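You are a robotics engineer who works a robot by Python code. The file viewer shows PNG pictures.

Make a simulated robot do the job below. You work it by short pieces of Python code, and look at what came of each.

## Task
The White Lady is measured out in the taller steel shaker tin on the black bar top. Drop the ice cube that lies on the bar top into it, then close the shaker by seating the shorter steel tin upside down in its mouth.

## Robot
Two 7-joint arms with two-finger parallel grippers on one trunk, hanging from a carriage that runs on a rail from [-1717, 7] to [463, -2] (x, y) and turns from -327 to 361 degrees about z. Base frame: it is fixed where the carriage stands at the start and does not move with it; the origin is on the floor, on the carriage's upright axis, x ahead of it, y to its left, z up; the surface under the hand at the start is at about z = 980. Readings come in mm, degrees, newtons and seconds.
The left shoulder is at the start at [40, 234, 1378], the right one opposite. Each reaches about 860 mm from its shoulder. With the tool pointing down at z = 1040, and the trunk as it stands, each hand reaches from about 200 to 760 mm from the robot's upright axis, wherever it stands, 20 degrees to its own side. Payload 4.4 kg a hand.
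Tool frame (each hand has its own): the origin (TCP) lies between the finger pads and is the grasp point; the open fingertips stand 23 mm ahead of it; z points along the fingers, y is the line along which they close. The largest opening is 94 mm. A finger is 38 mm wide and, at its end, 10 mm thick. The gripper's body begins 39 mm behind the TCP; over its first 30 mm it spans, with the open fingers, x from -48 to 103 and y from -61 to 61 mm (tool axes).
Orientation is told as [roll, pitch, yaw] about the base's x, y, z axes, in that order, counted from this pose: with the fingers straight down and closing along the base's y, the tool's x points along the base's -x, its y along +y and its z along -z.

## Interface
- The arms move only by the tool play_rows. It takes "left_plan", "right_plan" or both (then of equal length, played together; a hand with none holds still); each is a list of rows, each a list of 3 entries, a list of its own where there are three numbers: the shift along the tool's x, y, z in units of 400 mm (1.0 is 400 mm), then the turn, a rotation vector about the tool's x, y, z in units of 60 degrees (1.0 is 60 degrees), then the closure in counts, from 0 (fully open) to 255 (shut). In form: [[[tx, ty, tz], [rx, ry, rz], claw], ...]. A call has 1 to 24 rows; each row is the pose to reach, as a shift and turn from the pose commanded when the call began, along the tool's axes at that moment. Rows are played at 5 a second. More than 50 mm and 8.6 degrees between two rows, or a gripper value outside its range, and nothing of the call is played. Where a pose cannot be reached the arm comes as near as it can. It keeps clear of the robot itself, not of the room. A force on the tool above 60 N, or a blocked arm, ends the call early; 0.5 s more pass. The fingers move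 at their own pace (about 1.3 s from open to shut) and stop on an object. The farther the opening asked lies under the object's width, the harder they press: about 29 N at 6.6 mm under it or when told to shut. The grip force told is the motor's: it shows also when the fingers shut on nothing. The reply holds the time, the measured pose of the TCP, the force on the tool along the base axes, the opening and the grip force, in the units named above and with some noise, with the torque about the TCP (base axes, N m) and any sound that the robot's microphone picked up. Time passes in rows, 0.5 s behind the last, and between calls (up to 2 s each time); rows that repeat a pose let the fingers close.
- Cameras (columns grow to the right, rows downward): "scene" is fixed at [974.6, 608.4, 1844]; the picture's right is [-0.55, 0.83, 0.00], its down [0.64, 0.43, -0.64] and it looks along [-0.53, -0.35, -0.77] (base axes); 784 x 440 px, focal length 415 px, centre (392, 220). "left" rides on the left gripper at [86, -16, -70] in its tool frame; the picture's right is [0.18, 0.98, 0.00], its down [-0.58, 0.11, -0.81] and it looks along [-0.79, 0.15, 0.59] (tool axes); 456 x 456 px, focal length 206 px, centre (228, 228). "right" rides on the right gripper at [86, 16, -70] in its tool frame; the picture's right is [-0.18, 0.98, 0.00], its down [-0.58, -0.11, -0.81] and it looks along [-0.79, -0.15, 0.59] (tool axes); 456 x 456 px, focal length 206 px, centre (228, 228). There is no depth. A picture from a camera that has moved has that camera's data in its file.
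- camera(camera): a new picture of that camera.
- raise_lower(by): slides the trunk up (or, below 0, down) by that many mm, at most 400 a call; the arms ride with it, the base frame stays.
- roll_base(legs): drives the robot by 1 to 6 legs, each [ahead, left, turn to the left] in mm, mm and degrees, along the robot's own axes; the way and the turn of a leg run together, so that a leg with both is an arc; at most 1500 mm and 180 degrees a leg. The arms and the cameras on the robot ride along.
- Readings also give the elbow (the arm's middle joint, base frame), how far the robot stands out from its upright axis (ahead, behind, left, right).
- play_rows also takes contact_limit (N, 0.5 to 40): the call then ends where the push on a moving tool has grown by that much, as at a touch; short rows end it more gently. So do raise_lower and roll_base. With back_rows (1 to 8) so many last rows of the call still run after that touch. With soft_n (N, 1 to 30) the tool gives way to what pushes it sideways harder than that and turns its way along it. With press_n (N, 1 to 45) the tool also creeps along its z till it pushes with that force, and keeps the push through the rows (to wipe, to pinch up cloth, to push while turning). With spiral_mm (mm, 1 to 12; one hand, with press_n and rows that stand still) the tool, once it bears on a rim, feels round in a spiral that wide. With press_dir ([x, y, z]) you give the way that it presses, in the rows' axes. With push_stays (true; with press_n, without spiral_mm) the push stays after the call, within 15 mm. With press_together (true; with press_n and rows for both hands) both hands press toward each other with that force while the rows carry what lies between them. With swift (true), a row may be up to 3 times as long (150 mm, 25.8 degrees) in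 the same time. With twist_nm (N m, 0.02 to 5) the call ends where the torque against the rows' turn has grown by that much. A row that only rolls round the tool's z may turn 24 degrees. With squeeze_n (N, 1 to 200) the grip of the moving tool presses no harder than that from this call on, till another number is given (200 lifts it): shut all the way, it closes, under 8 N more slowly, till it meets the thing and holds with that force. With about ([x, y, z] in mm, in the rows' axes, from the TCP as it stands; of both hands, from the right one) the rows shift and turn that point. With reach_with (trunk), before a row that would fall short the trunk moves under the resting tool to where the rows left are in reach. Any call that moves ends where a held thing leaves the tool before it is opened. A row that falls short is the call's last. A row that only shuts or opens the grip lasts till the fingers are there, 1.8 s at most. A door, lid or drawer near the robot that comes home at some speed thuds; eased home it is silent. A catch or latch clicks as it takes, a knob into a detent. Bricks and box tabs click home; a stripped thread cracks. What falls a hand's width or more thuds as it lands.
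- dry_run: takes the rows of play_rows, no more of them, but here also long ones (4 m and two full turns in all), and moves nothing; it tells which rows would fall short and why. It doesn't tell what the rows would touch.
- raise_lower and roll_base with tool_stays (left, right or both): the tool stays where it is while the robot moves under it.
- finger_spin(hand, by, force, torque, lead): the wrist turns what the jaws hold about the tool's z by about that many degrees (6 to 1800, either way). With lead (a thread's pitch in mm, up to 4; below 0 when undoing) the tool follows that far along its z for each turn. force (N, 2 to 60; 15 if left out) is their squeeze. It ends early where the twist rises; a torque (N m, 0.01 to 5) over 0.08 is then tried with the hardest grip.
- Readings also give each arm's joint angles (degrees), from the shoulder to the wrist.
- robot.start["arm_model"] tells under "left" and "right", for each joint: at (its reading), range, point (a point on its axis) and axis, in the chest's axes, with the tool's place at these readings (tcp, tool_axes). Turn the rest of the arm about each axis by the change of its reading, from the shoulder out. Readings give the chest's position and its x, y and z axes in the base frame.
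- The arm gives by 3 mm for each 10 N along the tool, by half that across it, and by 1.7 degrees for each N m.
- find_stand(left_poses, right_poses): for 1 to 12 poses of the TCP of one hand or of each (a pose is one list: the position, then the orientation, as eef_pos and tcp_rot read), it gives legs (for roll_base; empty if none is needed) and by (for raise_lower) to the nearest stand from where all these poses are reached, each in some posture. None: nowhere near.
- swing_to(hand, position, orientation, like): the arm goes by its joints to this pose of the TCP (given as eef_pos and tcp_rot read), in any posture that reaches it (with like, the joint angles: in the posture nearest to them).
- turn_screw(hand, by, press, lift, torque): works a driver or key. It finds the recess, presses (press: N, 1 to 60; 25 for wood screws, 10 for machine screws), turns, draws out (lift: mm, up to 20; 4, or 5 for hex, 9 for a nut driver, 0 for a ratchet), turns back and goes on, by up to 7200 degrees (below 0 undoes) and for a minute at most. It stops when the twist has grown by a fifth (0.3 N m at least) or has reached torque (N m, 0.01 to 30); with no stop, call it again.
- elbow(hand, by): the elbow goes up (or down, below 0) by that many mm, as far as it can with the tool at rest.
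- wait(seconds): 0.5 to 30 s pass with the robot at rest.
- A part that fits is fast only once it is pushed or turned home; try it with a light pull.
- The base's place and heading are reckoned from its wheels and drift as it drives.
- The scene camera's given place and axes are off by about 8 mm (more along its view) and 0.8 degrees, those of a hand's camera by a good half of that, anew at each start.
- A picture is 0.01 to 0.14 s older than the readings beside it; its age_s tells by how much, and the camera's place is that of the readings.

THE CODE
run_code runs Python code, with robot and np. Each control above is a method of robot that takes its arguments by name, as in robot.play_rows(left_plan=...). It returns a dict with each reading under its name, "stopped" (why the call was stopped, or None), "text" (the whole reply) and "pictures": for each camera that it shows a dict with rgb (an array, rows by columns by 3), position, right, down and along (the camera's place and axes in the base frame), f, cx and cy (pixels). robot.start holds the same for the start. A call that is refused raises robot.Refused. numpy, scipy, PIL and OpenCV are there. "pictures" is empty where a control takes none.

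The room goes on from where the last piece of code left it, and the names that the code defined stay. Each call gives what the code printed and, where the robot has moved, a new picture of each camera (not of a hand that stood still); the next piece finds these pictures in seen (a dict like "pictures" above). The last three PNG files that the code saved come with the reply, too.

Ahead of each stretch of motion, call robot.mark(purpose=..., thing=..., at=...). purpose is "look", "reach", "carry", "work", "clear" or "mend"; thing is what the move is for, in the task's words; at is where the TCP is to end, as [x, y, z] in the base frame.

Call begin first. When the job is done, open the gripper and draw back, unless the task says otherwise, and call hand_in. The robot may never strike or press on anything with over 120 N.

Request:
begin()

```text
The code runs in /workdir/runs/start0.
clock: 0.0
left_eef_pos: [320.2, 458.9, 1386.0]
left_tcp_rot: [0.0, 0.0, 0.1]
left_force: [-0.2, 0.5, -0.5]
left_torque: [0.01, 0.01, 0.01]
left_gripper_width: 93.8
left_finger_force: 0.1
left_joint angles: [21.9, 108.9, -4.0, 121.7, 114.9, -96.0, 28.7]
left_elbow: [23.1, 590.6, 1499.0]
right_eef_pos: [516.7, 7.6, 1477.5]
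right_tcp_rot: [0.0, 0.1, 0.0]
right_force: [0.2, 0.2, -0.5]
right_torque: [0.02, -0.01, 0.01]
right_gripper_width: 94.2
right_finger_force: 0.1
right_joint angles: [106.7, 8.4, -70.3, 74.5, -78.8, 115.2, -108.5]
right_elbow: [397.3, -260.7, 1494.7]
trunk travel left (down, up): [-515.0, 255.0]
robot x, y, heading: [2.0, -1.0, 0.1]
stands out: [567.0, 94.0, 669.0, 338.0]
chest position: [-0.1, 0.1, 1379.0]
chest axes: [[1.0, 0.0, 0.0], [0.0, 1.0, 0.0], [0.0, 0.0, 1.0]]
at 0 s; pictures: scene, right, left
```

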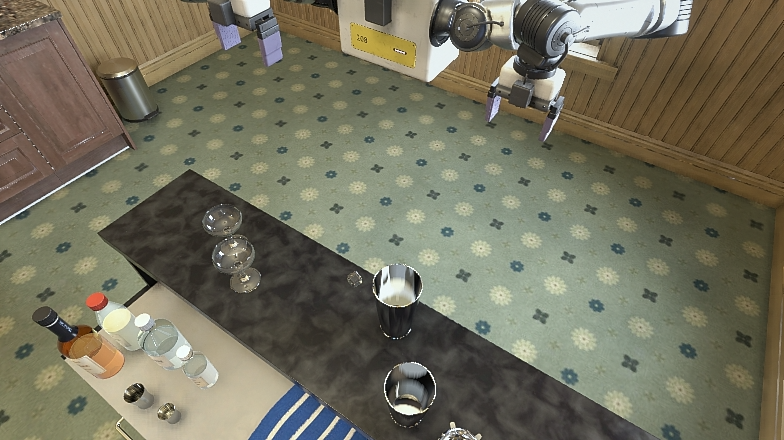

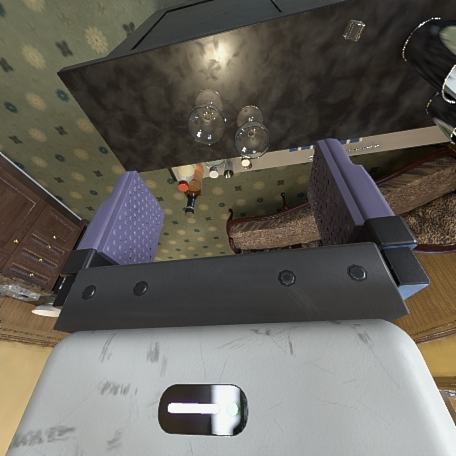

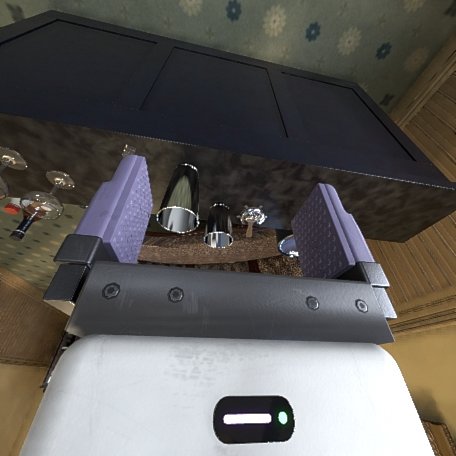

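```python
from PIL import Image
import json
S=robot.start
print(S.keys())
for k,p in S['pictures'].items():
    print(k,{a:(np.round(b,4).tolist() if a!='rgb' else b.shape) for a,b in p.items() if not isinstance(b,str)})
print(S['arm_model'])
def crop(p,box,scale,name):
    im=Image.fromarray(p['rgb'].astype(np.uint8)).crop(box)
    im=im.resize((im.width*scale,im.height*scale),Image.BICUBIC); im.save(name)
P0=S['pictures']
crop(P0['scene'],(330,240,510,440),6,'a.png')
crop(P0['left'],(100,130,320,270),6,'b.png')
crop(P0['right'],(316,0,456,170),6,'c.png')
```

```text
dict_keys(['stopped', 'text', 'clock', 'left_eef_pos', 'left_tcp_rot', 'left_force', 'left_torque', 'left_gripper_width', 'left_finger_force', 'left_joint angles', 'left_elbow', 'right_eef_pos', 'right_tcp_rot', 'right_force', 'right_torque', 'right_gripper_width', 'right_finger_force', 'right_joint angles', 'right_elbow', 'trunk travel left (down, up)', 'robot x, y, heading', 'stands out', 'chest position', 'chest axes', 'pictures', 'arm_model'])
scene {'position': [974.6, 608.4, 1844.0], 'right': [-0.5534, 0.8329, 0.0], 'down': [0.6399, 0.4251, -0.6402], 'along': [-0.5333, -0.3543, -0.7682], 'f': 415.3, 'cx': 392.0, 'cy': 220.0, 'age_s': 0.08, 'rgb': (440, 784, 3)}
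right {'position': [433.2, 24.9, 1546.3], 'right': [0.1847, 0.9828, 0.001], 'down': [0.5812, -0.11, 0.8063], 'along': [0.7925, -0.1484, -0.5914], 'f': 206.3, 'cx': 228.0, 'cy': 228.0, 'age_s': 0.035, 'rgb': (456, 456, 3)}
left {'position': [234.4, 444.2, 1456.5], 'right': [-0.1848, 0.9827, -0.0005], 'down': [0.5808, 0.1095, 0.8067], 'along': [0.7929, 0.1488, -0.591], 'f': 206.3, 'cx': 228.0, 'cy': 228.0, 'age_s': 0.047, 'rgb': (456, 456, 3)}
{'left': {'at': [21.86, 108.89, -4.05, 121.68, 114.9, -96.0, 28.74], 'range': [[-66.0, 170.0], [-23.0, 147.0], [-147.0, 147.0], [2.0, 144.0], [-164.0, 164.0], [-115.0, 115.0], [-172.0, 172.0]], 'point': [[40.0, 161.4, 0.0], [40.0, 234.4, 0.0], [26.5, 340.6, 33.8], [24.6, 589.4, 122.2], [127.8, 565.2, 146.3], [320.9, 459.6, 169.7], [321.0, 459.5, 114.7]], 'axis': [[0.0, -1.0, 0.0], [0.9281, 0.0, 0.3723], [0.1206, -0.9461, -0.3005], [0.2859, 0.323, -0.9022], [-0.8723, 0.4774, -0.1055], [-0.4801, -0.8772, 0.0005], [-0.0006, 0.0009, 1.0]], 'slides': [False, False, False, False, False, False, False], 'tcp': [321.0, 459.4, 7.7], 'tool_axes': [[-1.0, -0.0009, -0.0006], [-0.0009, 1.0, -0.0009], [0.0006, -0.0009, -1.0]]}, 'right': {'at': [106.66, 8.39, -70.27, 74.49, -78.81, 115.16, -108.49], 'range': [[-66.0, 170.0], [-23.0, 147.0], [-147.0, 147.0], [2.0, 144.0], [-164.0, 164.0], [-115.0, 115.0], [-172.0, 172.0]], 'point': [[40.0, -161.4, 0.0], [40.0, -234.3, 0.0], [146.5, -250.7, 31.9], [396.0, -259.9, 117.6], [454.2, -182.7, 167.4], [517.7, 7.3, 261.6], [517.7, 7.3, 206.6]], 'axis': [[0.0, -1.0, 0.0], [0.2867, 0.0, -0.958], [0.9478, -0.1459, 0.2837], [-0.3171, -0.334, 0.8876], [0.287, 0.8583, 0.4254], [-0.9483, 0.3174, -0.0007], [0.0007, 0.0001, -1.0]], 'slides': [False, False, False, False, False, False, False], 'tcp': [517.8, 7.3, 99.6],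 'tool_axes': [[-1.0, 0.0002, -0.0007], [0.0002, 1.0, 0.0001], [0.0007, 0.0001, -1.0]]}}
at 0 s; pictures: a.png, b.png, c.png
```

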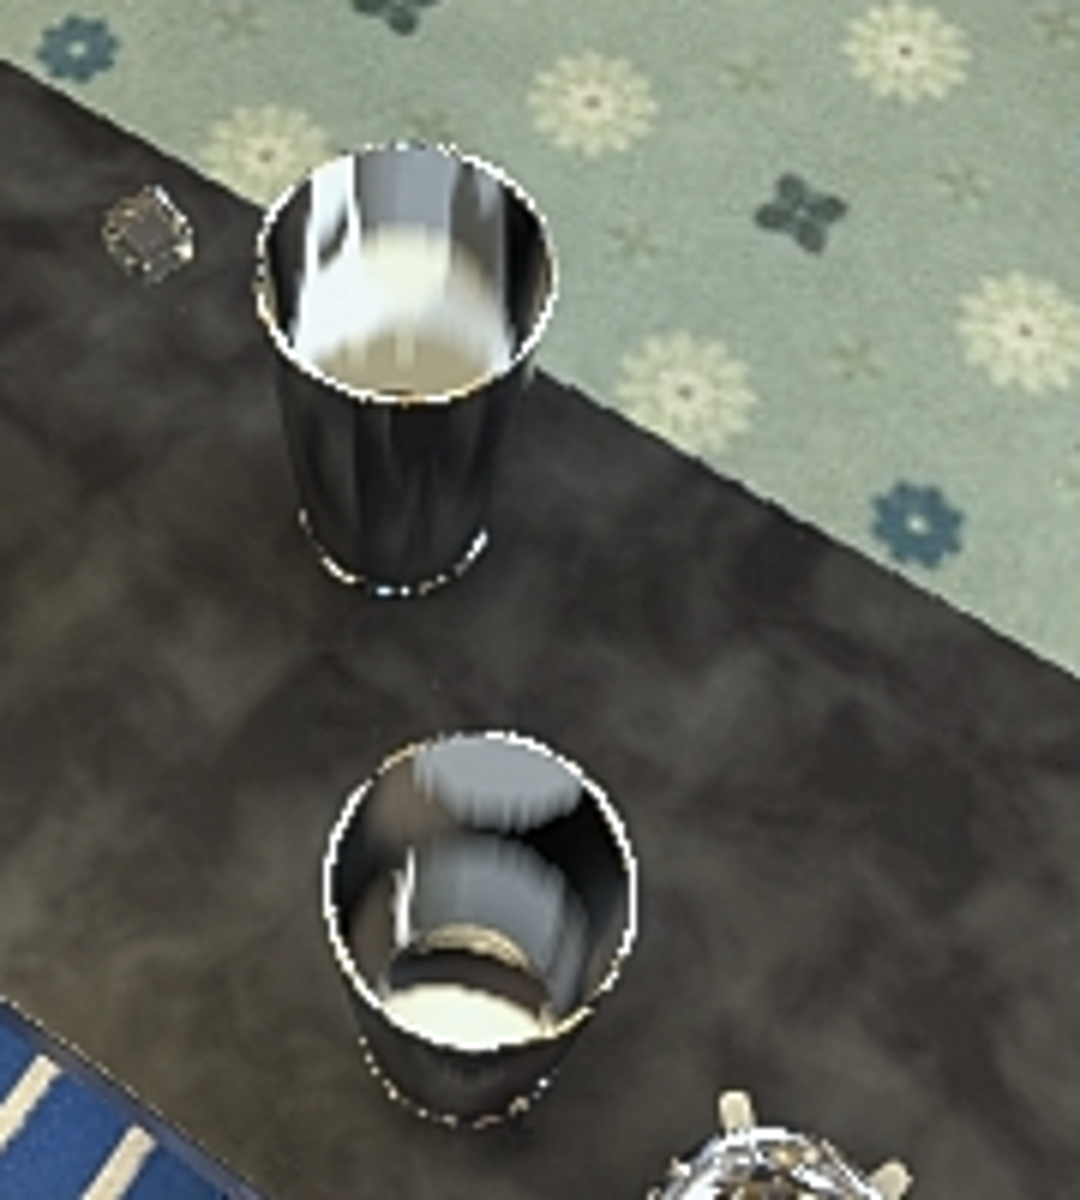

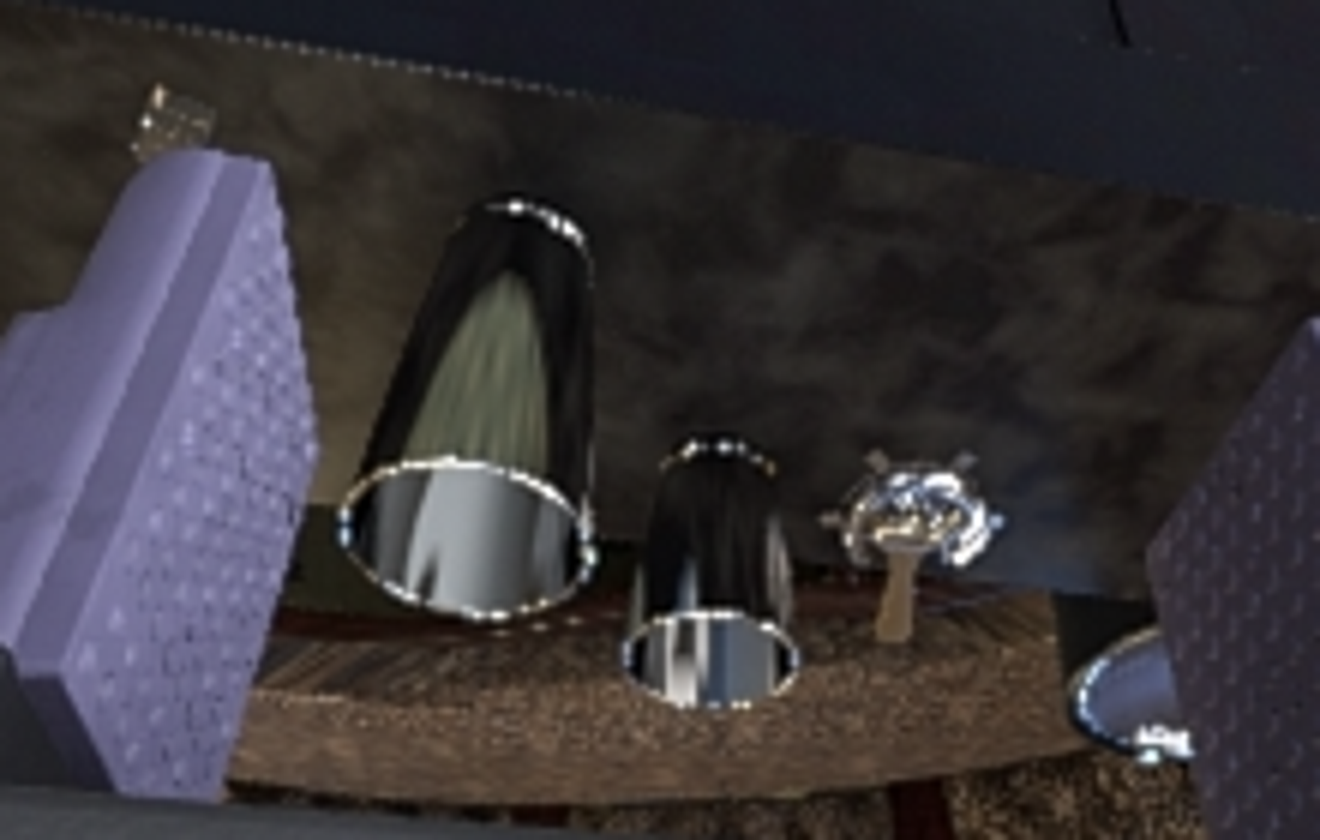

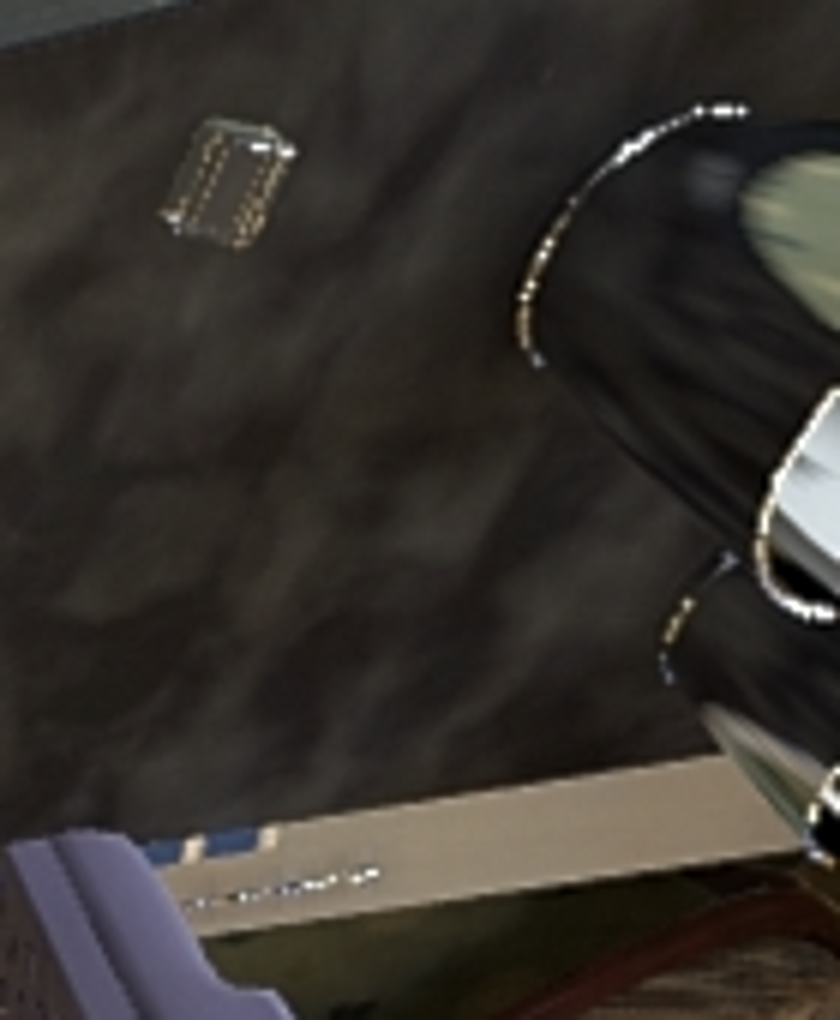

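```python
from scipy.optimize import least_squares
from scipy.spatial.transform import Rotation as Rot
def ray(p,u,v):
    d=np.array(p['along'])+np.array(p['right'])*(u-p['cx'])/p['f']+np.array(p['down'])*(v-p['cy'])/p['f']
    return np.array(p['position'],float),d/np.linalg.norm(d)
def onz(p,u,v,z):
    o,d=ray(p,u,v); return o+d*(z-o[2])/d[2]
def proj(p,X):
    X=np.atleast_2d(X)-np.array(p['position']); w=X@np.array(p['along'])
    return np.c_[p['cx']+p['f']*(X@np.array(p['right']))/w,p['cy']+p['f']*(X@np.array(p['down']))/w]
def tri(obs):
    A=np.zeros((3,3));b=np.zeros(3)
    for p,u,v in obs:
        o,d=ray(p,u,v);M=np.eye(3)-np.outer(d,d);A+=M;b+=M@o
    X=np.linalg.solve(A,b)
    return X,[np.round(proj(p,X)[0]-[u,v],1) for p,u,v in obs]
sc,le,ri=P0['scene'],P0['left'],P0['right']
def cv(pts,box,s): return np.array(pts,float)/s+np.array(box[:2])
print('cube',tri([(sc,330+149/6,240+234/6),(le,100+172/6,130+128/6),(ri,316+230/6,184/6)]))
print('cube',tri([(sc,330+149/6,240+234/6),(ri,316+230/6,184/6)]))
print('cube',tri([(le,100+172/6,130+128/6),(ri,316+230/6,184/6)]))
def circ(c,r,n=360):
    t=np.linspace(0,2*np.pi,n,endpoint=False);return np.c_[c[0]+r*np.cos(t),c[1]+r*np.sin(t),np.full(n,c[2])]
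def cres(p,pts,c,r):
    q=proj(p,circ(c,r,720)); out=[]
    cen=q.mean(0)
    for a in pts:
        d=np.linalg.norm(q-a,axis=1);i=d.argmin();t=q[(i+1)%720]-q[i-1];n=np.array([t[1],-t[0]]);n/=np.linalg.norm(n)
        if n@(q[i]-cen)<0:n=-n
        out.append(n@(a-q[i]))
    return np.array(out)
def fitc(obs,x0):
    f=lambda x:np.concatenate([cres(p,pts,x[:3],x[3]) for p,pts in obs])
    r=least_squares(f,x0,diff_step=1e-4);return np.round(r.x,1),np.round(r.fun,1)
tall_sc=cv([(258,275),(557,275),(405,145),(408,402),(300,180),(510,185),(295,358),(520,357),(350,392),(470,391)],(330,240),6)
tall_le=cv([(343,528),(590,550),(450,461),(490,617),(375,480),(540,485),(400,595),(560,598)],(100,130),6)
tall_ri=cv([(835,395),(790,465),(762,540),(775,595),(820,613)],(316,0),6)
short_sc=cv([(326,885),(635,895),(490,733),(475,1050),(370,775),(590,780),(375,1005),(590,1005)],(330,240),6)
short_le=cv([(626,660),(797,660),(710,612),(712,708),(655,624),(770,625),(655,695),(770,695)],(100,130),6)
print('tall',fitc([(sc,tall_sc),(le,tall_le)],[560,350,1150,45]))
print('tall',fitc([(sc,tall_sc),(le,tall_le),(ri,tall_ri)],[560,350,1150,45]))
print('short',fitc([(sc,short_sc),(le,short_le)],[700,450,1100,45]))
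tb_sc=cv([(303,517),(330,568),(390,592),(440,583),(485,535)],(330,240),6)
tb_le=cv([(470,215),(515,203),(555,218),(583,242)],(100,130),6)
tb_ri=cv([(740,110),(700,111),(630,150),(570,205),(525,295),(538,360)],(316,0),6)
print('tallbase',fitc([(sc,tb_sc),(le,tb_le),(ri,tb_ri)],[560,350,980,30]))
sb_sc=cv([(362,1043),(390,1090),(450,1120),(520,1103),(548,1080)],(330,240),6)
sb_le=cv([(665,463),(690,450),(725,445),(770,468)],(100,130),6)
sb_ri=cv([(730,560),(688,605),(665,660),(670,680)],(316,0),6)
print('shortbase',fitc([(sc,sb_sc),(le,sb_le),(ri,sb_ri)],[700,450,980,30]))
```

```text
cube (array([581.10421202, 249.73897379, 991.77467278]), [array([3.3, 0.2]), array([-1.7, -0.5]), array([-2.2,  4. ])])
cube (array([580.17309095, 247.45114263, 992.85476352]), [array([ 2.7, -0.8]), array([-3.1,  3.8])])
cube (array([577.66962507, 253.48244341, 993.40128232]), [array([-0.6, -1.1]), array([0.6, 1.4])])
tall (array([ 626.9,  393.6, 1160.4,  -46.9]), array([ 1.4, -1.1,  0.5, -0.7,  1.7, -0.8,  0.6, -1.5, -0.1, -1.1, -2.8,
        2.6,  0.8,  0.4, -1.3,  2. , -0.9,  1.3]))
tall (array([ 624.2,  394.1, 1158.6,   46. ]), array([ 2.9, -1.5,  0.6,  0.3,  2.5, -1.2,  2.1, -1.4,  1.1, -0.5, -1.8,
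        2.6, -0.5,  1.8, -2.3,  0.9,  0.5,  2.3,  2.1,  0.8, -0.4, -2.6,
       -3.6]))
short (array([ 761.6,  505.8, 1115. ,  -44.2]), array([ 0.8, -1. ,  0.2, -0.3,  1. , -0.2,  0.4, -1.1, -2.8,  2.4,  0.1,
        0.4, -1.3,  1.5, -0.8,  1.3]))
tallbase (array([592.9, 369.9, 949.8,  52.1]), array([-2.6,  0.5,  1.1,  0.2, -3.5, -2.2, -3.8,  1.5,  7.5,  6. ,  0.1,
       -6.7, -8.4, -1. ,  9.6]))
shortbase (array([757.8, 498. , 951.8,  32.5]), array([-0.2, -1.1, -1.4, -0.1,  1.4,  1.6, -1.4, -1.2,  6.6, -4.9, -4.4,
        1.8,  5.2]))
at 0 s; pictures: none, as the robot has not moved
```

```python
def avg(cam,n=6):
    ps=[robot.camera(camera=cam)['pictures'][cam] for _ in range(n)]
    p=dict(ps[-1]);p['rgb']=np.mean([q['rgb'].astype(float) for q in ps],0)
    for k in('position','right','down','along'): p[k]=np.mean([q[k] for q in ps],0)
    return p
A0={k:avg(k) for k in('scene','left','right')}
def cropg(p,box,scale,g=1.0):
    a=(255*(np.clip(p['rgb'],0,255)/255.)**g).astype(np.uint8)
    im=Image.fromarray(a).crop(box);return im.resize((im.width*scale,im.height*scale),Image.BICUBIC)
W=Image.new('RGB',(1536,512))
W.paste(cropg(A0['scene'],(339,263,371,295),16,.7),(0,0))
W.paste(cropg(A0['left'],(113,135,145,167),16,.7),(512,0))
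W.paste(cropg(A0['right'],(338,15,370,47),16,.7),(1024,0));W.save('a.png')
cropg(A0['scene'],(420,0,720,160),5).save('b.png')
cropg(A0['left'],(0,0,456,300),3,.7).save('c.png')
for k in A0: print(k,A0[k]['position'],A0[k]['along'])
```

```text
scene [ 974.6  608.4 1844. ] [-0.5333 -0.3543 -0.7682]
left [ 234.4  444.2 1456.5] [ 0.7929  0.1488 -0.591 ]
right [ 433.2   24.9 1546.3] [ 0.7925 -0.1484 -0.5914]
at 0 s; pictures: a.png, b.png, c.png
```

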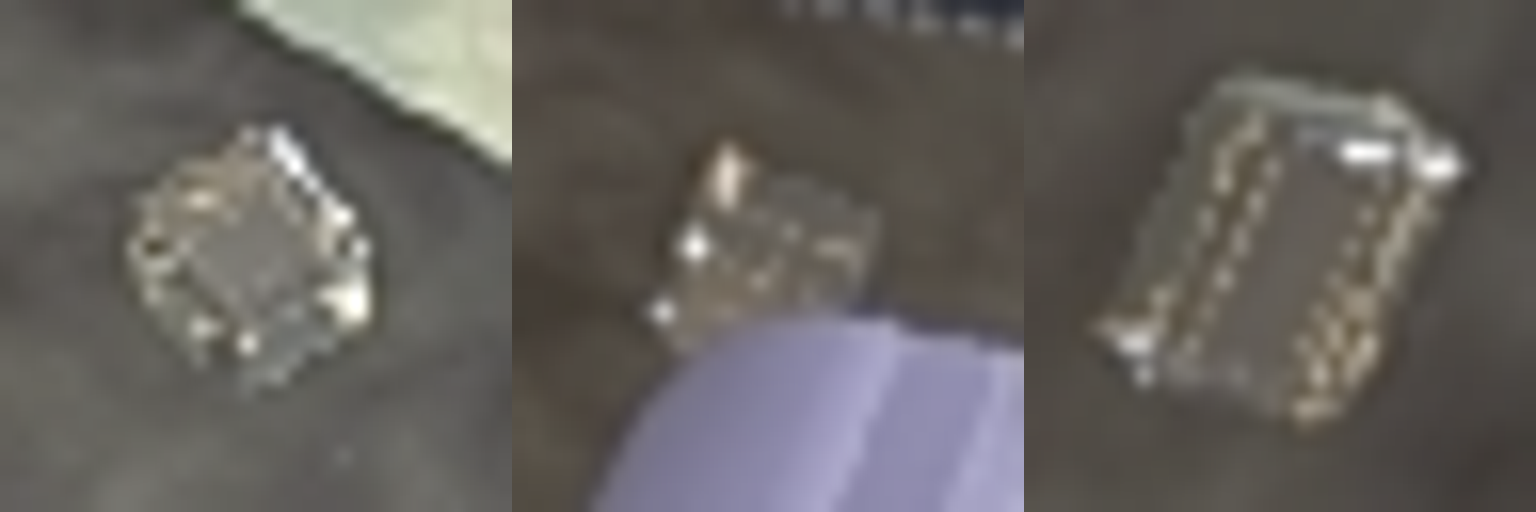

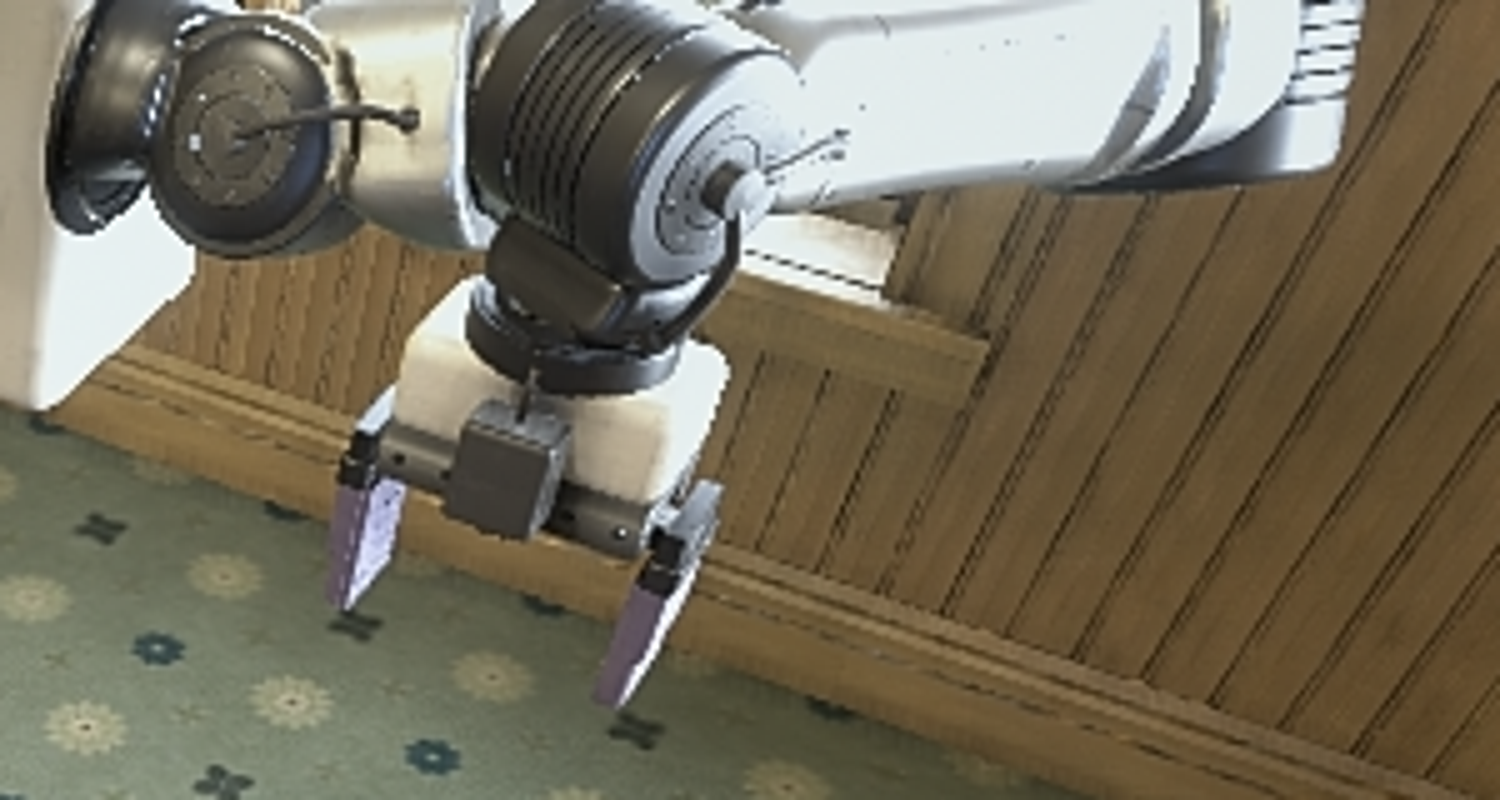

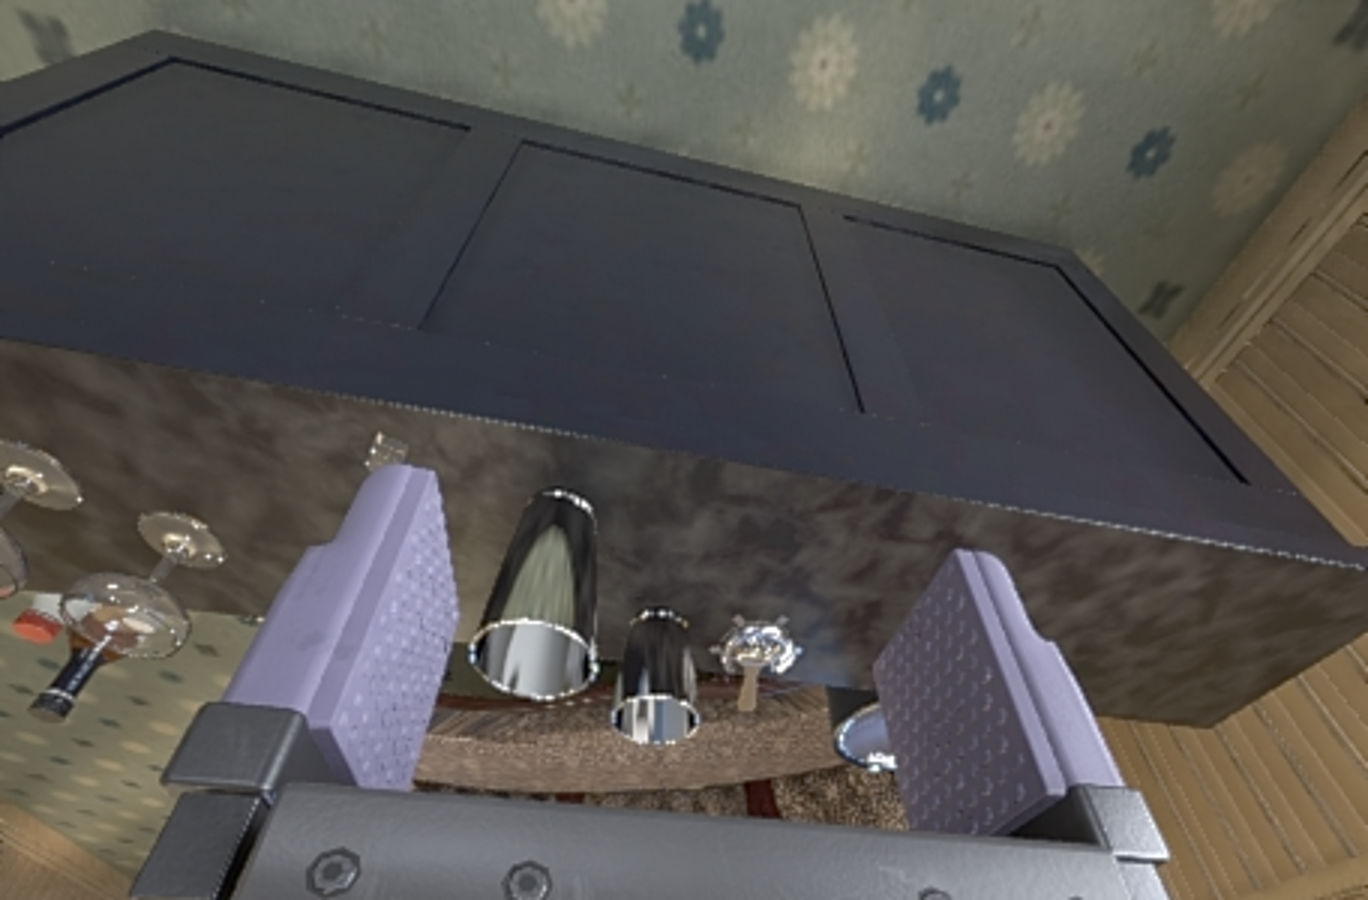

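```python
def hd(p,a,b,z):
    A=onz(p,*a,z);B=onz(p,*b,z);d=B-A;return np.round(A[:2]),np.round(B[:2]),round(np.degrees(np.arctan2(d[1],d[0])),1),round(np.linalg.norm(d),1)
r_=lambda x,y:(338+(x-1024)/16,15+y/16); s_=lambda x,y:(339+x/16,263+y/16); l_=lambda x,y:(113+(x-512)/16,135+y/16)
print(hd(ri,r_(1220,80),r_(1400,108),982),hd(ri,r_(1280,150),r_(1190,345),1005),hd(ri,r_(1440,190),r_(1340,400),1005))
print(hd(sc,s_(265,125),s_(360,235),1005),hd(sc,s_(255,130),s_(140,205),1005),hd(sc,s_(255,392),s_(370,315),982))
print(hd(le,l_(730,145),l_(880,205),982))
print('bar edge',onz(le,300/3,390/3,980),onz(le,1200/3,540/3,980),onz(sc,191,170,980),onz(sc,660,438,980),onz(ri,58,70,980))
print('far edge',onz(sc,98,233,980),onz(sc,370,438,980),onz(le,1207/3,728/3,980))
print('strainer',onz(le,757/3,648/3,990),onz(le,745/3,712/3,985),onz(le,715/3,650/3,990),onz(le,738/3,620/3,990),onz(sc,459,438,990))
print('bowl',onz(le,838/3,740/3,1030))
R0=np.diag([-1.,1,-1])
def rpy2R(r): return Rot.from_euler('xyz',r,degrees=True).as_matrix()@R0
def R2rpy(R): return Rot.from_matrix(R@R0.T).as_euler('xyz',degrees=True)
def sideR(head,tilt=0,roll=0):
    h=np.radians(head);t=np.radians(tilt)
    z=np.array([np.cos(h)*np.cos(t),np.sin(h)*np.cos(t),-np.sin(t)]);x=np.array([np.cos(h)*np.sin(t),np.sin(h)*np.sin(t),np.cos(t)])
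    return np.c_[x,np.cross(z,x),z]@Rot.from_euler('z',roll,degrees=True).as_matrix()
print(R2rpy(sideR(-20,5)),R2rpy(sideR(-20,5,180)))
M=S['arm_model']['left']
def fk(q,chest=np.array([0,0,1379.]),CR=np.eye(3)):
    R=np.eye(3);t=np.zeros(3);pts=[]
    for i in range(7):
        p=np.array(M['point'][i]);a=np.array(M['axis'][i]);a=a/np.linalg.norm(a)
        pts.append(R@p+t)
        Ri=Rot.from_rotvec(a*np.radians(q[i]-M['at'][i])).as_matrix()
        t=R@(p-Ri@p)+t;R=R@Ri
    return CR@(R@np.array(M['tcp'])+t)+chest,CR@R@np.array(M['tool_axes']).T,[CR@p+chest for p in pts]
lo,hi=np.array(M['range']).T
def ik(P,R,q0,chest,CR=np.eye(3),w=0.02):
    def f(q):
        p,r,_=fk(q,chest,CR);return np.r_[p-P,Rot.from_matrix(r@R.T).as_rotvec()*300,w*(q-q0)]
    s=least_squares(f,np.clip(q0,lo+.1,hi-.1),bounds=(lo,hi));return s.x,np.linalg.norm(s.fun[:6])
print(fk(S['left_joint angles'])[0])
```

```text
(array([560., 244.]), array([567., 266.]), np.float64(73.3), np.float64(23.3)) (array([563., 244.]), array([579., 238.]), np.float64(-19.1), np.float64(17.4)) (array([570., 263.]), array([588., 258.]), np.float64(-17.7), np.float64(19.0))
(array([572., 236.]), array([579., 260.]), np.float64(71.8), np.float64(24.4)) (array([573., 236.]), array([593., 229.]), np.float64(-17.6), np.float64(20.9)) (array([599., 253.]), array([579., 259.]), np.float64(162.4), np.float64(21.2))
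(array([569., 249.]), array([575., 270.]), np.float64(72.9), np.float64(22.3))
bar edge [543.45130035 193.23514485 980.        ] [ 542.45352396 1020.71000996  980.        ] [ 546.4248893  -402.45363601  980.        ] [540.72737256 926.32278267 980.        ] [ 524.56305118 -384.24202365  980.        ]
far edge [ 841.41637065 -411.66618042  980.        ] [843.08409504 471.2578854  980.        ] [ 839.33750364 1324.81637692  980.        ]
strainer [773.53551346 633.10194959 990.        ] [915.40553305 657.27793279 985.        ] [786.36274277 585.18103479 990.        ] [730.12397858 598.59162222 990.        ] [752.88801855 610.8866159  990.        ]
bowl [ 892.48281917  776.12012635 1030.        ]
[1.27222187e-14 8.50000000e+01 1.60000000e+02] [-9.06458084e-14 -8.50000000e+01 -2.00000000e+01]
[ 320.97851163  459.26062912 1387.14181369]
at 0 s; pictures: none, as the robot has not moved
```

```python
from scipy.spatial.transform import Slerp
def simpath(keys,q,chest,CR=np.eye(3),n=10,show=True):
    for (na,Pa,Ra),(nb,Pb,Rb) in zip(keys[:-1],keys[1:]):
        sl=Slerp([0,1],Rot.from_matrix([Ra,Rb]));em=0
        for s in np.linspace(0,1,n+1)[1:]:
            q,e=ik(np.array(Pa)*(1-s)+np.array(Pb)*s,sl(s).as_matrix(),q,chest,CR);em=max(em,e)
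        if show: print('  ',nb,np.round(q),round(em,1),'elbow',np.round(fk(q,chest,CR)[2][3]))
    return q
for bx,dz in[(100,0),(150,-50),(150,-120),(220,0)]:
  for sg in (1,-1):
    print(bx,dz,sg)
    H=-20
    keys=[('s',S['left_eef_pos'],rpy2R([0,0,0])),('pre',[570,255,1120],rpy2R([0,0,-18])),('cube',[578,252,1006],rpy2R([0,0,-18])),('drop',[624,394,1160],rpy2R([0,0,-18])),
      ('up',[600,480,1250],sideR(H,60)),('pre2',[660,541,1055],sideR(H,3)),('gr',[751,508,1050],sideR(H,3)),('lift',[740,500,1200],sideR(H,3)),
      ('r90',[690,460,1260],sideR(H,0,90*sg)),('r180',[615,397,1260],sideR(H,-3,180*sg)),('seat',[615,397,1200],sideR(H,-3,180*sg))]
    simpath(keys,np.array(S['left_joint angles']),np.array([bx,0,1379.+dz]),n=6)
```

```text
100 0 1
   pre [-60. 145.  29. 113. 102. -43.  41.] 0.0 elbow [ 428.  434. 1516.]
   cube [-66. 147.  22. 111.  94. -30.  46.] 55.5 elbow [ 445.  429. 1483.]
   drop [-55. 135.  24.  97. 115. -52.  10.] 27.9 elbow [ 378.  492. 1513.]
   up [-25. 137. -13. 106. 164. -17. 135.] 0.0 elbow [ 282.  495. 1610.]
   pre2 [-66.  92.  40. 102. 164.  -0.  99.] 166.4 elbow [ 177.  608. 1369.]
   gr [-66. 127.   8.  93. 117.  49. 172.] 126.5 elbow [ 360.  532. 1443.]
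   lift [-66. 116.  28.  91. 108.  35. 172.] 108.9 elbow [ 313.  564. 1426.]
   r90 [-51. 114.  15.  99. 101.  39.  91.] 11.5 elbow [ 284.  572. 1459.]
   r180 [-40. 122.  -4. 119. 115.  58. -14.] 0.0 elbow [ 290.  553. 1510.]
   seat [-55. 122.   3. 115. 113.  64. -15.] 0.0 elbow [ 321.  551. 1469.]
100 0 -1
   pre [-60. 145.  29. 113. 102. -43.  41.] 0.0 elbow [ 428.  434. 1516.]
   cube [-66. 147.  22. 111.  94. -30.  46.] 55.5 elbow [ 445.  429. 1483.]
   drop [-55. 135.  24.  97. 115. -52.  10.] 27.9 elbow [ 378.  492. 1513.]
   up [-25. 137. -13. 106. 164. -17. 135.] 0.0 elbow [ 282.  495. 1610.]
   pre2 [-66.  92.  40. 102. 164.  -0.  99.] 166.4 elbow [ 177.  608. 1369.]
   gr [-66. 127.   8.  93. 117.  49. 172.] 126.5 elbow [ 360.  532. 1443.]
   lift [-66. 116.  28.  91. 108.  35. 172.] 108.9 elbow [ 313.  564. 1426.]
   r90 [ 18.  67. -21.  99. 164.  -4. 172.] 88.4 elbow [ 216.  575. 1240.]
   r180 [ 14.  -9.   5. 131. 164.  54. 172.] 228.4 elbow [ 259.  181. 1026.]
   seat [  6.  -7.   6. 126. 164.  40. 172.] 229.6 elbow [ 208.  191. 1012.]
150 -50 1
   pre [-49. 143.  26. 125. 102. -45.  46.] 0.0 elbow [ 439.  451. 1509.]
   cube [-66. 147.  25. 117.  87. -36.  56.] 1.9 elbow [ 495.  427. 1434.]
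   drop [-43. 127.  23. 108. 110. -59.  16.] 0.0 elbow [ 371.  527. 1480.]
   up [-10. 138. -21. 114. 158. -21. 141.] 0.0 elbow [ 266.  493. 1591.]
   pre2 [ 131.  108. -147.  105.  164.  -14.   86.] 107.0 elbow [ 131.  595. 1243.]
   gr [  65.   70. -101.   85.   90.   32.  172.] 142.2 elbow [ 327.  577. 1258.]
   lift [ 55.  80. -69.  98.  90.   9. 172.] 36.5 elbow [ 271.  599. 1286.]
   r90 [ 130.   88. -143.  110.   98.   13.   79.] 2.8 elbow [ 233.  608. 1332.]
   r180 [ 115.   97. -128.  130.  132.   18.  -52.] 0.0 elbow [ 181.  609. 1304.]
   seat [ 113.   93. -138.  126.  111.   28.  -35.] 0.0 elbow [ 201.  609. 1308.]
150 -50 -1
   pre [-49. 143.  26. 125. 102. -45.  46.] 0.0 elbow [ 439.  451. 1509.]
   cube [-66. 147.  25. 117.  87. -36.  56.] 1.9 elbow [ 495.  427. 1434.]
   drop [-43. 127.  23. 108. 110. -59.  16.] 0.0 elbow [ 371.  527. 1480.]
   up [-10. 138. -21. 114. 158. -21. 141.] 0.0 elbow [ 266.  493. 1591.]
   pre2 [ 131.  108. -147.  105.  164.  -14.   86.] 107.0 elbow [ 131.  595. 1243.]
   gr [  65.   70. -101.   85.   90.   32.  172.] 142.2 elbow [ 327.  577. 1258.]
   lift [ 55.  80. -69.  98.  90.   9. 172.] 36.5 elbow [ 271.  599. 1286.]
   r90 [ -0.  71.  -1. 110. 164.  -0. 172.] 44.9 elbow [ 221.  587. 1204.]
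   r180 [ 17.  -9.   3. 144. 164.  71. 172.] 227.2 elbow [331. 177. 985.]
   seat [  5.  -8.   3. 141. 164.  55. 172.] 230.5 elbow [256. 185. 962.]
150 -120 1
   pre [-38. 142.  26. 125. 114. -50.  38.] 0.0 elbow [ 401.  453. 1480.]
   cube [-55. 147.  23. 121.  98. -38.  49.] 0.0 elbow [ 468.  428. 1421.]
   drop [-34. 128.  22. 107. 117. -66.  12.] 0.0 elbow [ 348.  521. 1443.]
   up [ -4. 143. -21. 111. 164. -31. 139.] 0.0 elbow [ 241.  468. 1549.]
   pre2 [ 135.  106. -147.  105.  164.  -13.   89.] 64.5 elbow [ 146.  599. 1177.]
   gr [ 19.  64. -24.  84. 163. -15.  82.] 102.5 elbow [ 275.  564. 1100.]
   lift [ 48.  81. -50.  97. 158.  -7. 105.] 0.0 elbow [ 264.  600. 1218.]
   r90 [ 132.   89. -132.  111.  164.    2.   16.] 0.7 elbow [ 225.  609. 1262.]
   r180 [ 49.  99. -54. 131. 145.  18. -54.] 0.9 elbow [ 179.  608. 1293.]
   seat [ 49.  96. -65. 130. 125.  23. -41.] 0.0 elbow [ 189.  610. 1277.]
150 -120 -1
   pre [-38. 142.  26. 125. 114. -50.  38.] 0.0 elbow [ 401.  453. 1480.]
   cube [-55. 147.  23. 121.  98. -38.  49.] 0.0 elbow [ 468.  428. 1421.]
   drop [-34. 128.  22. 107. 117. -66.  12.] 0.0 elbow [ 348.  521. 1443.]
   up [ -4. 143. -21. 111. 164. -31. 139.] 0.0 elbow [ 241.  468. 1549.]
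   pre2 [ 135.  106. -147.  105.  164.  -13.   89.] 64.5 elbow [ 146.  599. 1177.]
   gr [ 19.  64. -24.  84. 163. -15.  82.] 102.5 elbow [ 275.  564. 1100.]
   lift [ 48.  81. -50.  97. 158.  -7. 105.] 0.0 elbow [ 264.  600. 1218.]
   r90 [  4.  73.  -1. 111. 164.   1. 172.] 78.2 elbow [ 229.  592. 1151.]
   r180 [130.  -5. 127. 131. 138. 115.  38.] 226.4 elbow [ 491.  224. 1484.]
   seat [126.   2. 135. 130. 137. 115.  27.] 0.0 elbow [ 506.  270. 1459.]
220 0 1
   pre [ 109.   56. -133.  136.   77.  -64.   61.] 48.3 elbow [ 483.  532. 1432.]
   cube [  92.   49. -135.  125.   63.  -55.   65.] 0.0 elbow [ 521.  504. 1368.]
   drop [ 119.   74. -134.  121.   89.  -72.   26.] 0.0 elbow [ 380.  588. 1421.]
   up [  8. 124. -33. 125. 114. -23. 172.] 0.1 elbow [ 260.  553. 1578.]
   pre2 [ 167.  147. -147.   90.  114.  -50.  101.] 51.6 elbow [ 215.  453. 1076.]
   gr [ 170.  147. -147.   93.  105.  -50.  111.] 104.9 elbow [ 233.  453. 1074.]
   lift [ 170.  142. -147.  109.   94.  -42.  135.] 93.8 elbow [ 236.  479. 1095.]
   r90 [ 170.  141. -147.  120.   85.  -40.   59.] 53.7 elbow [ 237.  485. 1100.]
   r180 [ 159.  145. -147.  136.   75.  -33.  -21.] 13.3 elbow [ 179.  461. 1090.]
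   seat [ 153.  147. -147.  131.   90.  -29.  -40.] 24.3 elbow [ 144.  453. 1096.]
220 0 -1
   pre [ 109.   56. -133.  136.   77.  -64.   61.] 48.3 elbow [ 483.  532. 1432.]
   cube [  92.   49. -135.  125.   63.  -55.   65.] 0.0 elbow [ 521.  504. 1368.]
   drop [ 119.   74. -134.  121.   89.  -72.   26.] 0.0 elbow [ 380.  588. 1421.]
   up [  8. 124. -33. 125. 114. -23. 172.] 0.1 elbow [ 260.  553. 1578.]
   pre2 [ 167.  147. -147.   90.  114.  -50.  101.] 51.6 elbow [ 215.  453. 1076.]
   gr [ 170.  147. -147.   93.  105.  -50.  111.] 104.9 elbow [ 233.  453. 1074.]
   lift [ 170.  142. -147.  109.   94.  -42.  135.] 93.8 elbow [ 236.  479. 1095.]
   r90 [ 139.  113. -147.  121.  164.   -3.  172.] 75.8 elbow [ 196.  587. 1264.]
   r180 [ 124.  147. -147.  144.  164.   -3.  172.] 388.6 elbow [  21.  453. 1188.]
   seat [ 120.  147. -147.  141.  164.   -9.  172.] 387.2 elbow [   8.  453. 1205.]
at 0 s; pictures: none, as the robot has not moved
```

```python
rng=np.random.default_rng(0)
def ikz(P,R,ez,q0,chest):
    def f(q):
        p,r,pts=fk(q,chest);return np.r_[p-P,Rot.from_matrix(r@R.T).as_rotvec()*300,pts[3][2]-ez]
    s=least_squares(f,q0,method='lm',max_nfev=400);return (s.x+180)%360-180,np.linalg.norm(s.fun)
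def ax6(q):
    _,a,_=fk(q);q2=np.array(q,float);q2[5]+=1;_,b,_=fk(q2);v=Rot.from_matrix(b@a.T).as_rotvec();return v/np.linalg.norm(v)
H=-15
K={'cube':([578,252,1006],rpy2R([0,0,-18]),[60,40,-90,80,80,-60,30]),'drop':([624,394,1160],rpy2R([0,0,-18]),[70,50,-90,80,90,-70,10]),
   'gr':([749,508,1052],sideR(H,8),[60,50,-90,70,-60,-40,0]),'seat':([613,397,1205],sideR(H,-8,180),[60,50,-90,90,-60,-40,150])}
for bx,dz in[(0,-100),(100,0),(160,0)]:
    print('stand',bx,dz)
    for n,(P,R,q0) in K.items():
        for ez in(1200,1270,1340,1410):
            q,e=ikz(np.array(P,float),R,ez,np.array(q0,float),np.array([bx,0,1379.+dz]))
            if e<1: print('  ',n,ez,np.round(q),'ok' if np.all((q>lo)&(q<hi)) else 'LIM',np.round(fk(q,np.array([bx,0,1379.+dz]))[2][3]),np.round(ax6(q),2))
```

```text
stand 0 -100
   cube 1200 [ 74.  42. -83.  88.  78. -85.  27.] ok [ 329.  461. 1200.] [-0.71 -0.7  -0.  ]
   cube 1270 [  90.   41. -109.   88.   91.  -72.   29.] ok [ 343.  456. 1270.] [-0.73 -0.69 -0.  ]
   cube 1340 [ 105.   34. -133.   88.  106.  -57.   26.] ok [ 359.  423. 1340.] [-0.7  -0.72 -0.  ]
   cube 1410 [ 116.   18. -161.   88.  137.  -38.   11.] LIM [ 376.  339. 1410.] [-0.48 -0.88 -0.  ]
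   drop 1200 [  70.   41.  -44.   71.   63. -114.    0.] ok [ 328.  462. 1200.] [-0.31 -0.95 -0.  ]
   drop 1270 [  87.   47.  -76.   71.   84. -100.    5.] ok [ 316.  490. 1270.] [-0.39 -0.92 -0.  ]
   drop 1340 [ 105.   47. -109.   71.  102.  -86.    4.] ok [ 311.  487. 1340.] [-0.37 -0.93 -0.  ]
   drop 1410 [ 120.   39. -141.   71.  124.  -71.   -2.] ok [ 315.  454. 1410.] [-0.27 -0.96 -0.  ]
   gr 1200 [  74.   49. -101.   46. -134.  -24.   48.] ok [ 297.  497. 1200.] [0.27 0.63 0.73]
   gr 1270 [  94.   32. -177.   46.  -66.  -50.   40.] LIM [ 361.  429. 1270.] [0.28 0.72 0.63]
   seat 1200 [ 51.  71. -58. 105. -45. -19. 121.] ok [ 164.  580. 1200.] [ 0.25  0.47 -0.85]
   seat 1270 [  90.   73. -106.  105.  -55.  -29.  142.] ok [ 178.  584. 1270.] [ 0.29  0.74 -0.61]
   seat 1340 [ 119.   66. -144.  105.  -58.  -41.  156.] ok [ 202.  568. 1340.] [ 0.29  0.87 -0.41]
   seat 1410 [ 131.   52. -168.  105.  -55.  -55.  168.] LIM [ 239.  525. 1410.] [ 0.28  0.94 -0.2 ]
stand 100 0
   cube 1200 [ 47.  47. -67. 103.  61. -87.  33.] ok [ 353.  487. 1200.] [-0.78 -0.63 -0.  ]
   cube 1270 [ 66.  49. -93. 103.  70. -74.  39.] ok [ 386.  496. 1270.] [-0.84 -0.54 -0.  ]
   cube 1340 [  85.   45. -119.  103.   78.  -59.   44.] ok [ 421.  481. 1340.] [-0.88 -0.47 -0.  ]
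   cube 1410 [ 100.   35. -143.  103.   88.  -42.   47.] ok [ 456.  435. 1410.] [-0.9  -0.43 -0.  ]
   drop 1200 [  42.   47.  -26.   97.   59. -115.    7.] ok [ 339.  498. 1200.] [-0.43 -0.91 -0.  ]
   drop 1270 [  56.   57.  -51.   97.   73. -101.   14.] ok [ 335.  537. 1270.] [-0.52 -0.85 -0.  ]
   drop 1340 [ 78.  62. -82.  97.  84. -87.  16.] ok [ 338.  551. 1340.] [-0.56 -0.83 -0.  ]
   drop 1410 [ 102.   60. -116.   97.   94.  -74.   16.] ok [ 348.  546. 1410.] [-0.57 -0.82 -0.  ]
   gr 1200 [  36.   55.  -51.   63. -160.  -18.   45.] ok [ 293.  527. 1200.] [0.28 0.66 0.7 ]
   gr 1270 [  62.   59. -100.   63. -108.  -31.   17.] ok [ 332.  538. 1270.] [0.29 0.91 0.28]
   gr 1340 [  88.   45. -161.   63.  -71.  -55.   17.] LIM [ 413.  490. 1340.] [0.29 0.91 0.29]
   seat 1200 [ -5.  63. -10. 116. -65. -15. 123.] ok [ 157.  564. 1200.] [ 0.25  0.5  -0.83]
   seat 1270 [  8.  75. -32. 116. -71. -29. 138.] ok [ 183.  591. 1270.] [ 0.28  0.69 -0.66]
   seat 1340 [  68.   81. -101.  116.  -71.  -43.  146.] ok [ 221.  599. 1340.] [ 0.29  0.78 -0.55]
   seat 1410 [ 115.   71. -158.  116.  -67.  -58.  154.] LIM [ 274.  584. 1410.] [ 0.29  0.85 -0.44]
stand 160 0
   cube 1200 [ 42.  52. -66. 114.  58. -87.  39.] ok [ 381.  511. 1200.] [-0.84 -0.54 -0.  ]
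   cube 1270 [ 64.  54. -94. 114.  65. -74.  47.] ok [ 420.  519. 1270.] [-0.9  -0.43 -0.  ]
   cube 1340 [  85.   50. -121.  114.   70.  -60.   53.] ok [ 459.  503. 1340.] [-0.94 -0.33 -0.  ]
   cube 1410 [ 101.   39. -145.  114.   75.  -43.   59.] ok [ 501.  458. 1410.] [-0.98 -0.22 -0.  ]
   drop 1200 [  33.   53.  -22.  110.   65. -114.   14.] ok [ 352.  528. 1200.] [-0.52 -0.85 -0.  ]
   drop 1270 [  47.   64.  -44.  110.   75. -101.   19.] ok [ 348.  562. 1270.] [-0.6 -0.8 -0. ]
   drop 1340 [ 74.  70. -79. 110.  83. -87.  21.] ok [ 353.  576. 1340.] [-0.63 -0.77 -0.  ]
   drop 1410 [ 106.   68. -120.  110.   91.  -74.   22.] ok [ 364.  571. 1410.] [-0.64 -0.77 -0.  ]
   gr 1200 [  20.   61.  -39.   76. -151.  -15.   35.] ok [ 292.  552. 1200.] [0.29 0.77 0.56]
   gr 1270 [  50.   68.  -87.   76. -106.  -28.    7.] ok [ 333.  569. 1270.] [0.27 0.95 0.12]
   gr 1340 [  86.   60. -145.   76.  -81.  -49.    5.] ok [ 403.  548. 1340.] [0.27 0.96 0.08]
   seat 1200 [-24.  60.   6. 125. -68. -14. 124.] ok [ 156.  562. 1200.] [ 0.26  0.51 -0.82]
   seat 1270 [-25.  74.  -2. 125. -75. -29. 137.] ok [ 184.  594. 1270.] [ 0.28  0.68 -0.67]
   seat 1340 [  3.  87. -38. 125. -74. -43. 144.] ok [ 226.  607. 1340.] [ 0.29  0.76 -0.58]
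   seat 1410 [ 130.   77. -175.  125.  -72.  -59.  150.] LIM [ 286.  599. 1410.] [ 0.29  0.82 -0.49]
at 0 s; pictures: none, as the robot has not moved
```

```python
ch=np.array([130,0,1379.])
qpre,e=ikz(np.array([572,253,1120.]),rpy2R([0,0,-18]),1320,np.array([70,50,-90,100,80,-70,40.]),ch);print(np.round(qpre),e)
q0=np.array(S['left_joint angles'])
for s in np.linspace(0,1,11):
    p,r,pts=fk(q0*(1-s)+qpre*s,ch);print(np.round(p),np.round(R2rpy(r)),round(np.hypot(p[0]-624,p[1]-394)))
print(robot.find_stand(left_poses=[[578,252,1006,0,0,-18],[624,394,1160,0,0,-18],[749,508,1052,*R2rpy(sideR(-15,8))],[613,397,1205,*R2rpy(sideR(-15,-8,180))]])['text'])
```

```text
[ 75.  56. -89. 118.  78. -84.  45.] 4.278397331629843e-13
[ 451.  459. 1387.] [-0. -0. -0.] 185
[ 459.  467. 1351.] [-3. -0.  2.] 180
[ 471.  465. 1313.] [-6.  0.  4.] 169
[ 484.  455. 1277.] [-8.  1.  4.] 152
[ 500.  436. 1244.] [-9.  2.  3.] 131
[ 515.  411. 1213.] [-10.   2.   1.] 110
[ 530.  381. 1187.] [-10.   2.  -2.] 95
[ 544.  348. 1165.] [-9.  2. -5.] 93
[ 555.  314. 1147.] [-7.  1. -9.] 105
[ 565.  282. 1132.] [ -4.   1. -13.] 127
[ 572.  253. 1120.] [  0.   0. -18.] 150
legs: [[150.0, -0.6, 0.0]]
by: -100.0
at 0 s; pictures: scene
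```

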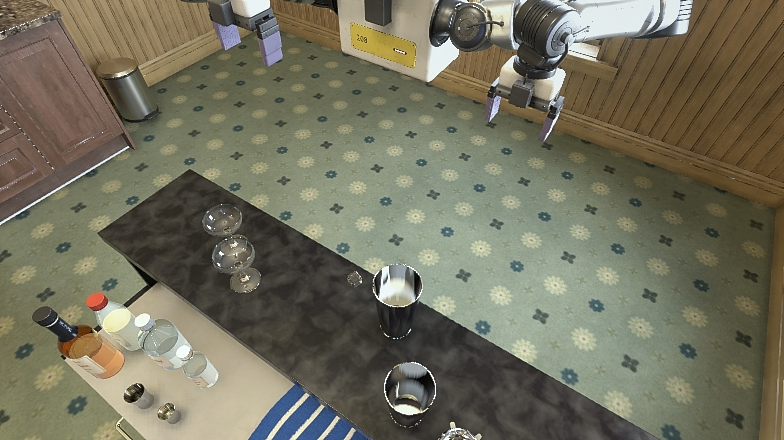

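```python
def show(r):
    print('stopped',r['stopped'])
    for k in('clock','left_eef_pos','left_tcp_rot','left_force','left_torque','left_gripper_width','left_finger_force','left_joint angles','left_elbow','chest position','robot x, y, heading'): print(' ',k,r.get(k))
ch=np.array([140,0,1379.])
Pp=np.array([555,265,1215.])
qpre,e=ikz(Pp,rpy2R([0,0,-18]),1350,qpre,ch);print(np.round(qpre),e)
print([int(fk(q0*(1-s)+qpre*s,ch)[0][2]) for s in np.linspace(0,1,11)])
robot.mark(purpose='reach',thing='ice cube',at=[578,252,1007])
r=robot.roll_base(legs=[[140,0,0]]);show(r);P1=r['pictures']
r=robot.swing_to(hand='left',position=Pp.tolist(),orientation=[0,0,-18],like=qpre.tolist());print(r['text'])
```

```text
[ 80.  61. -79. 126.  88. -95.  47.] 1.7729208305322545e-13
[1387, 1358, 1330, 1304, 1280, 1261, 1245, 1233, 1224, 1218, 1215]
stopped None
  clock 1.6
  left_eef_pos [460.9, 458.5, 1385.8]
  left_tcp_rot [0.0, 0.0, 0.0]
  left_force [0.1, -0.4, 0.3]
  left_torque [0.0, 0.0, 0.01]
  left_gripper_width 93.8
  left_finger_force 0.0
  left_joint angles [21.9, 108.9, -4.1, 121.7, 114.9, -96.0, 28.7]
  left_elbow [161.9, 588.5, 1504.1]
  chest position [138.6, -1.0, 1377.4]
  robot x, y, heading [136.7, 0.4, -0.1]
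clock: 5.2
left_eef_pos: [553.8, 264.9, 1214.9]
left_tcp_rot: [0.1, 0.2, -18.1]
left_force: [-0.7, -0.3, -0.2]
left_torque: [0.0, 0.03, 0.04]
left_gripper_width: 93.8
left_finger_force: 0.0
left_joint angles: [80.2, 60.5, -77.9, 125.9, 88.2, -95.7, 46.8]
left_elbow: [387.5, 542.7, 1346.4]
right_eef_pos: [657.7, 6.7, 1478.5]
right_tcp_rot: [0.0, 0.1, -0.1]
right_force: [-0.6, -0.4, 0.5]
right_torque: [-0.02, 0.01, 0.0]
right_gripper_width: 94.2
right_finger_force: 0.1
right_joint angles: [106.8, 8.2, -69.9, 74.1, -78.9, 115.6, -108.6]
right_elbow: [531.7, -258.7, 1492.5]
trunk travel left (down, up): [-516.0, 254.0]
robot x, y, heading: [138.7, 0.2, -0.2]
stands out: [567.0, 94.0, 617.0, 337.0]
chest position: [139.9, -0.8, 1375.1]
chest axes: [[1.0, -0.001, -0.0001], [0.001, 1.0, 0.0], [0.0001, 0.0, 1.0]]
at 5 s; pictures: scene, right, left
```

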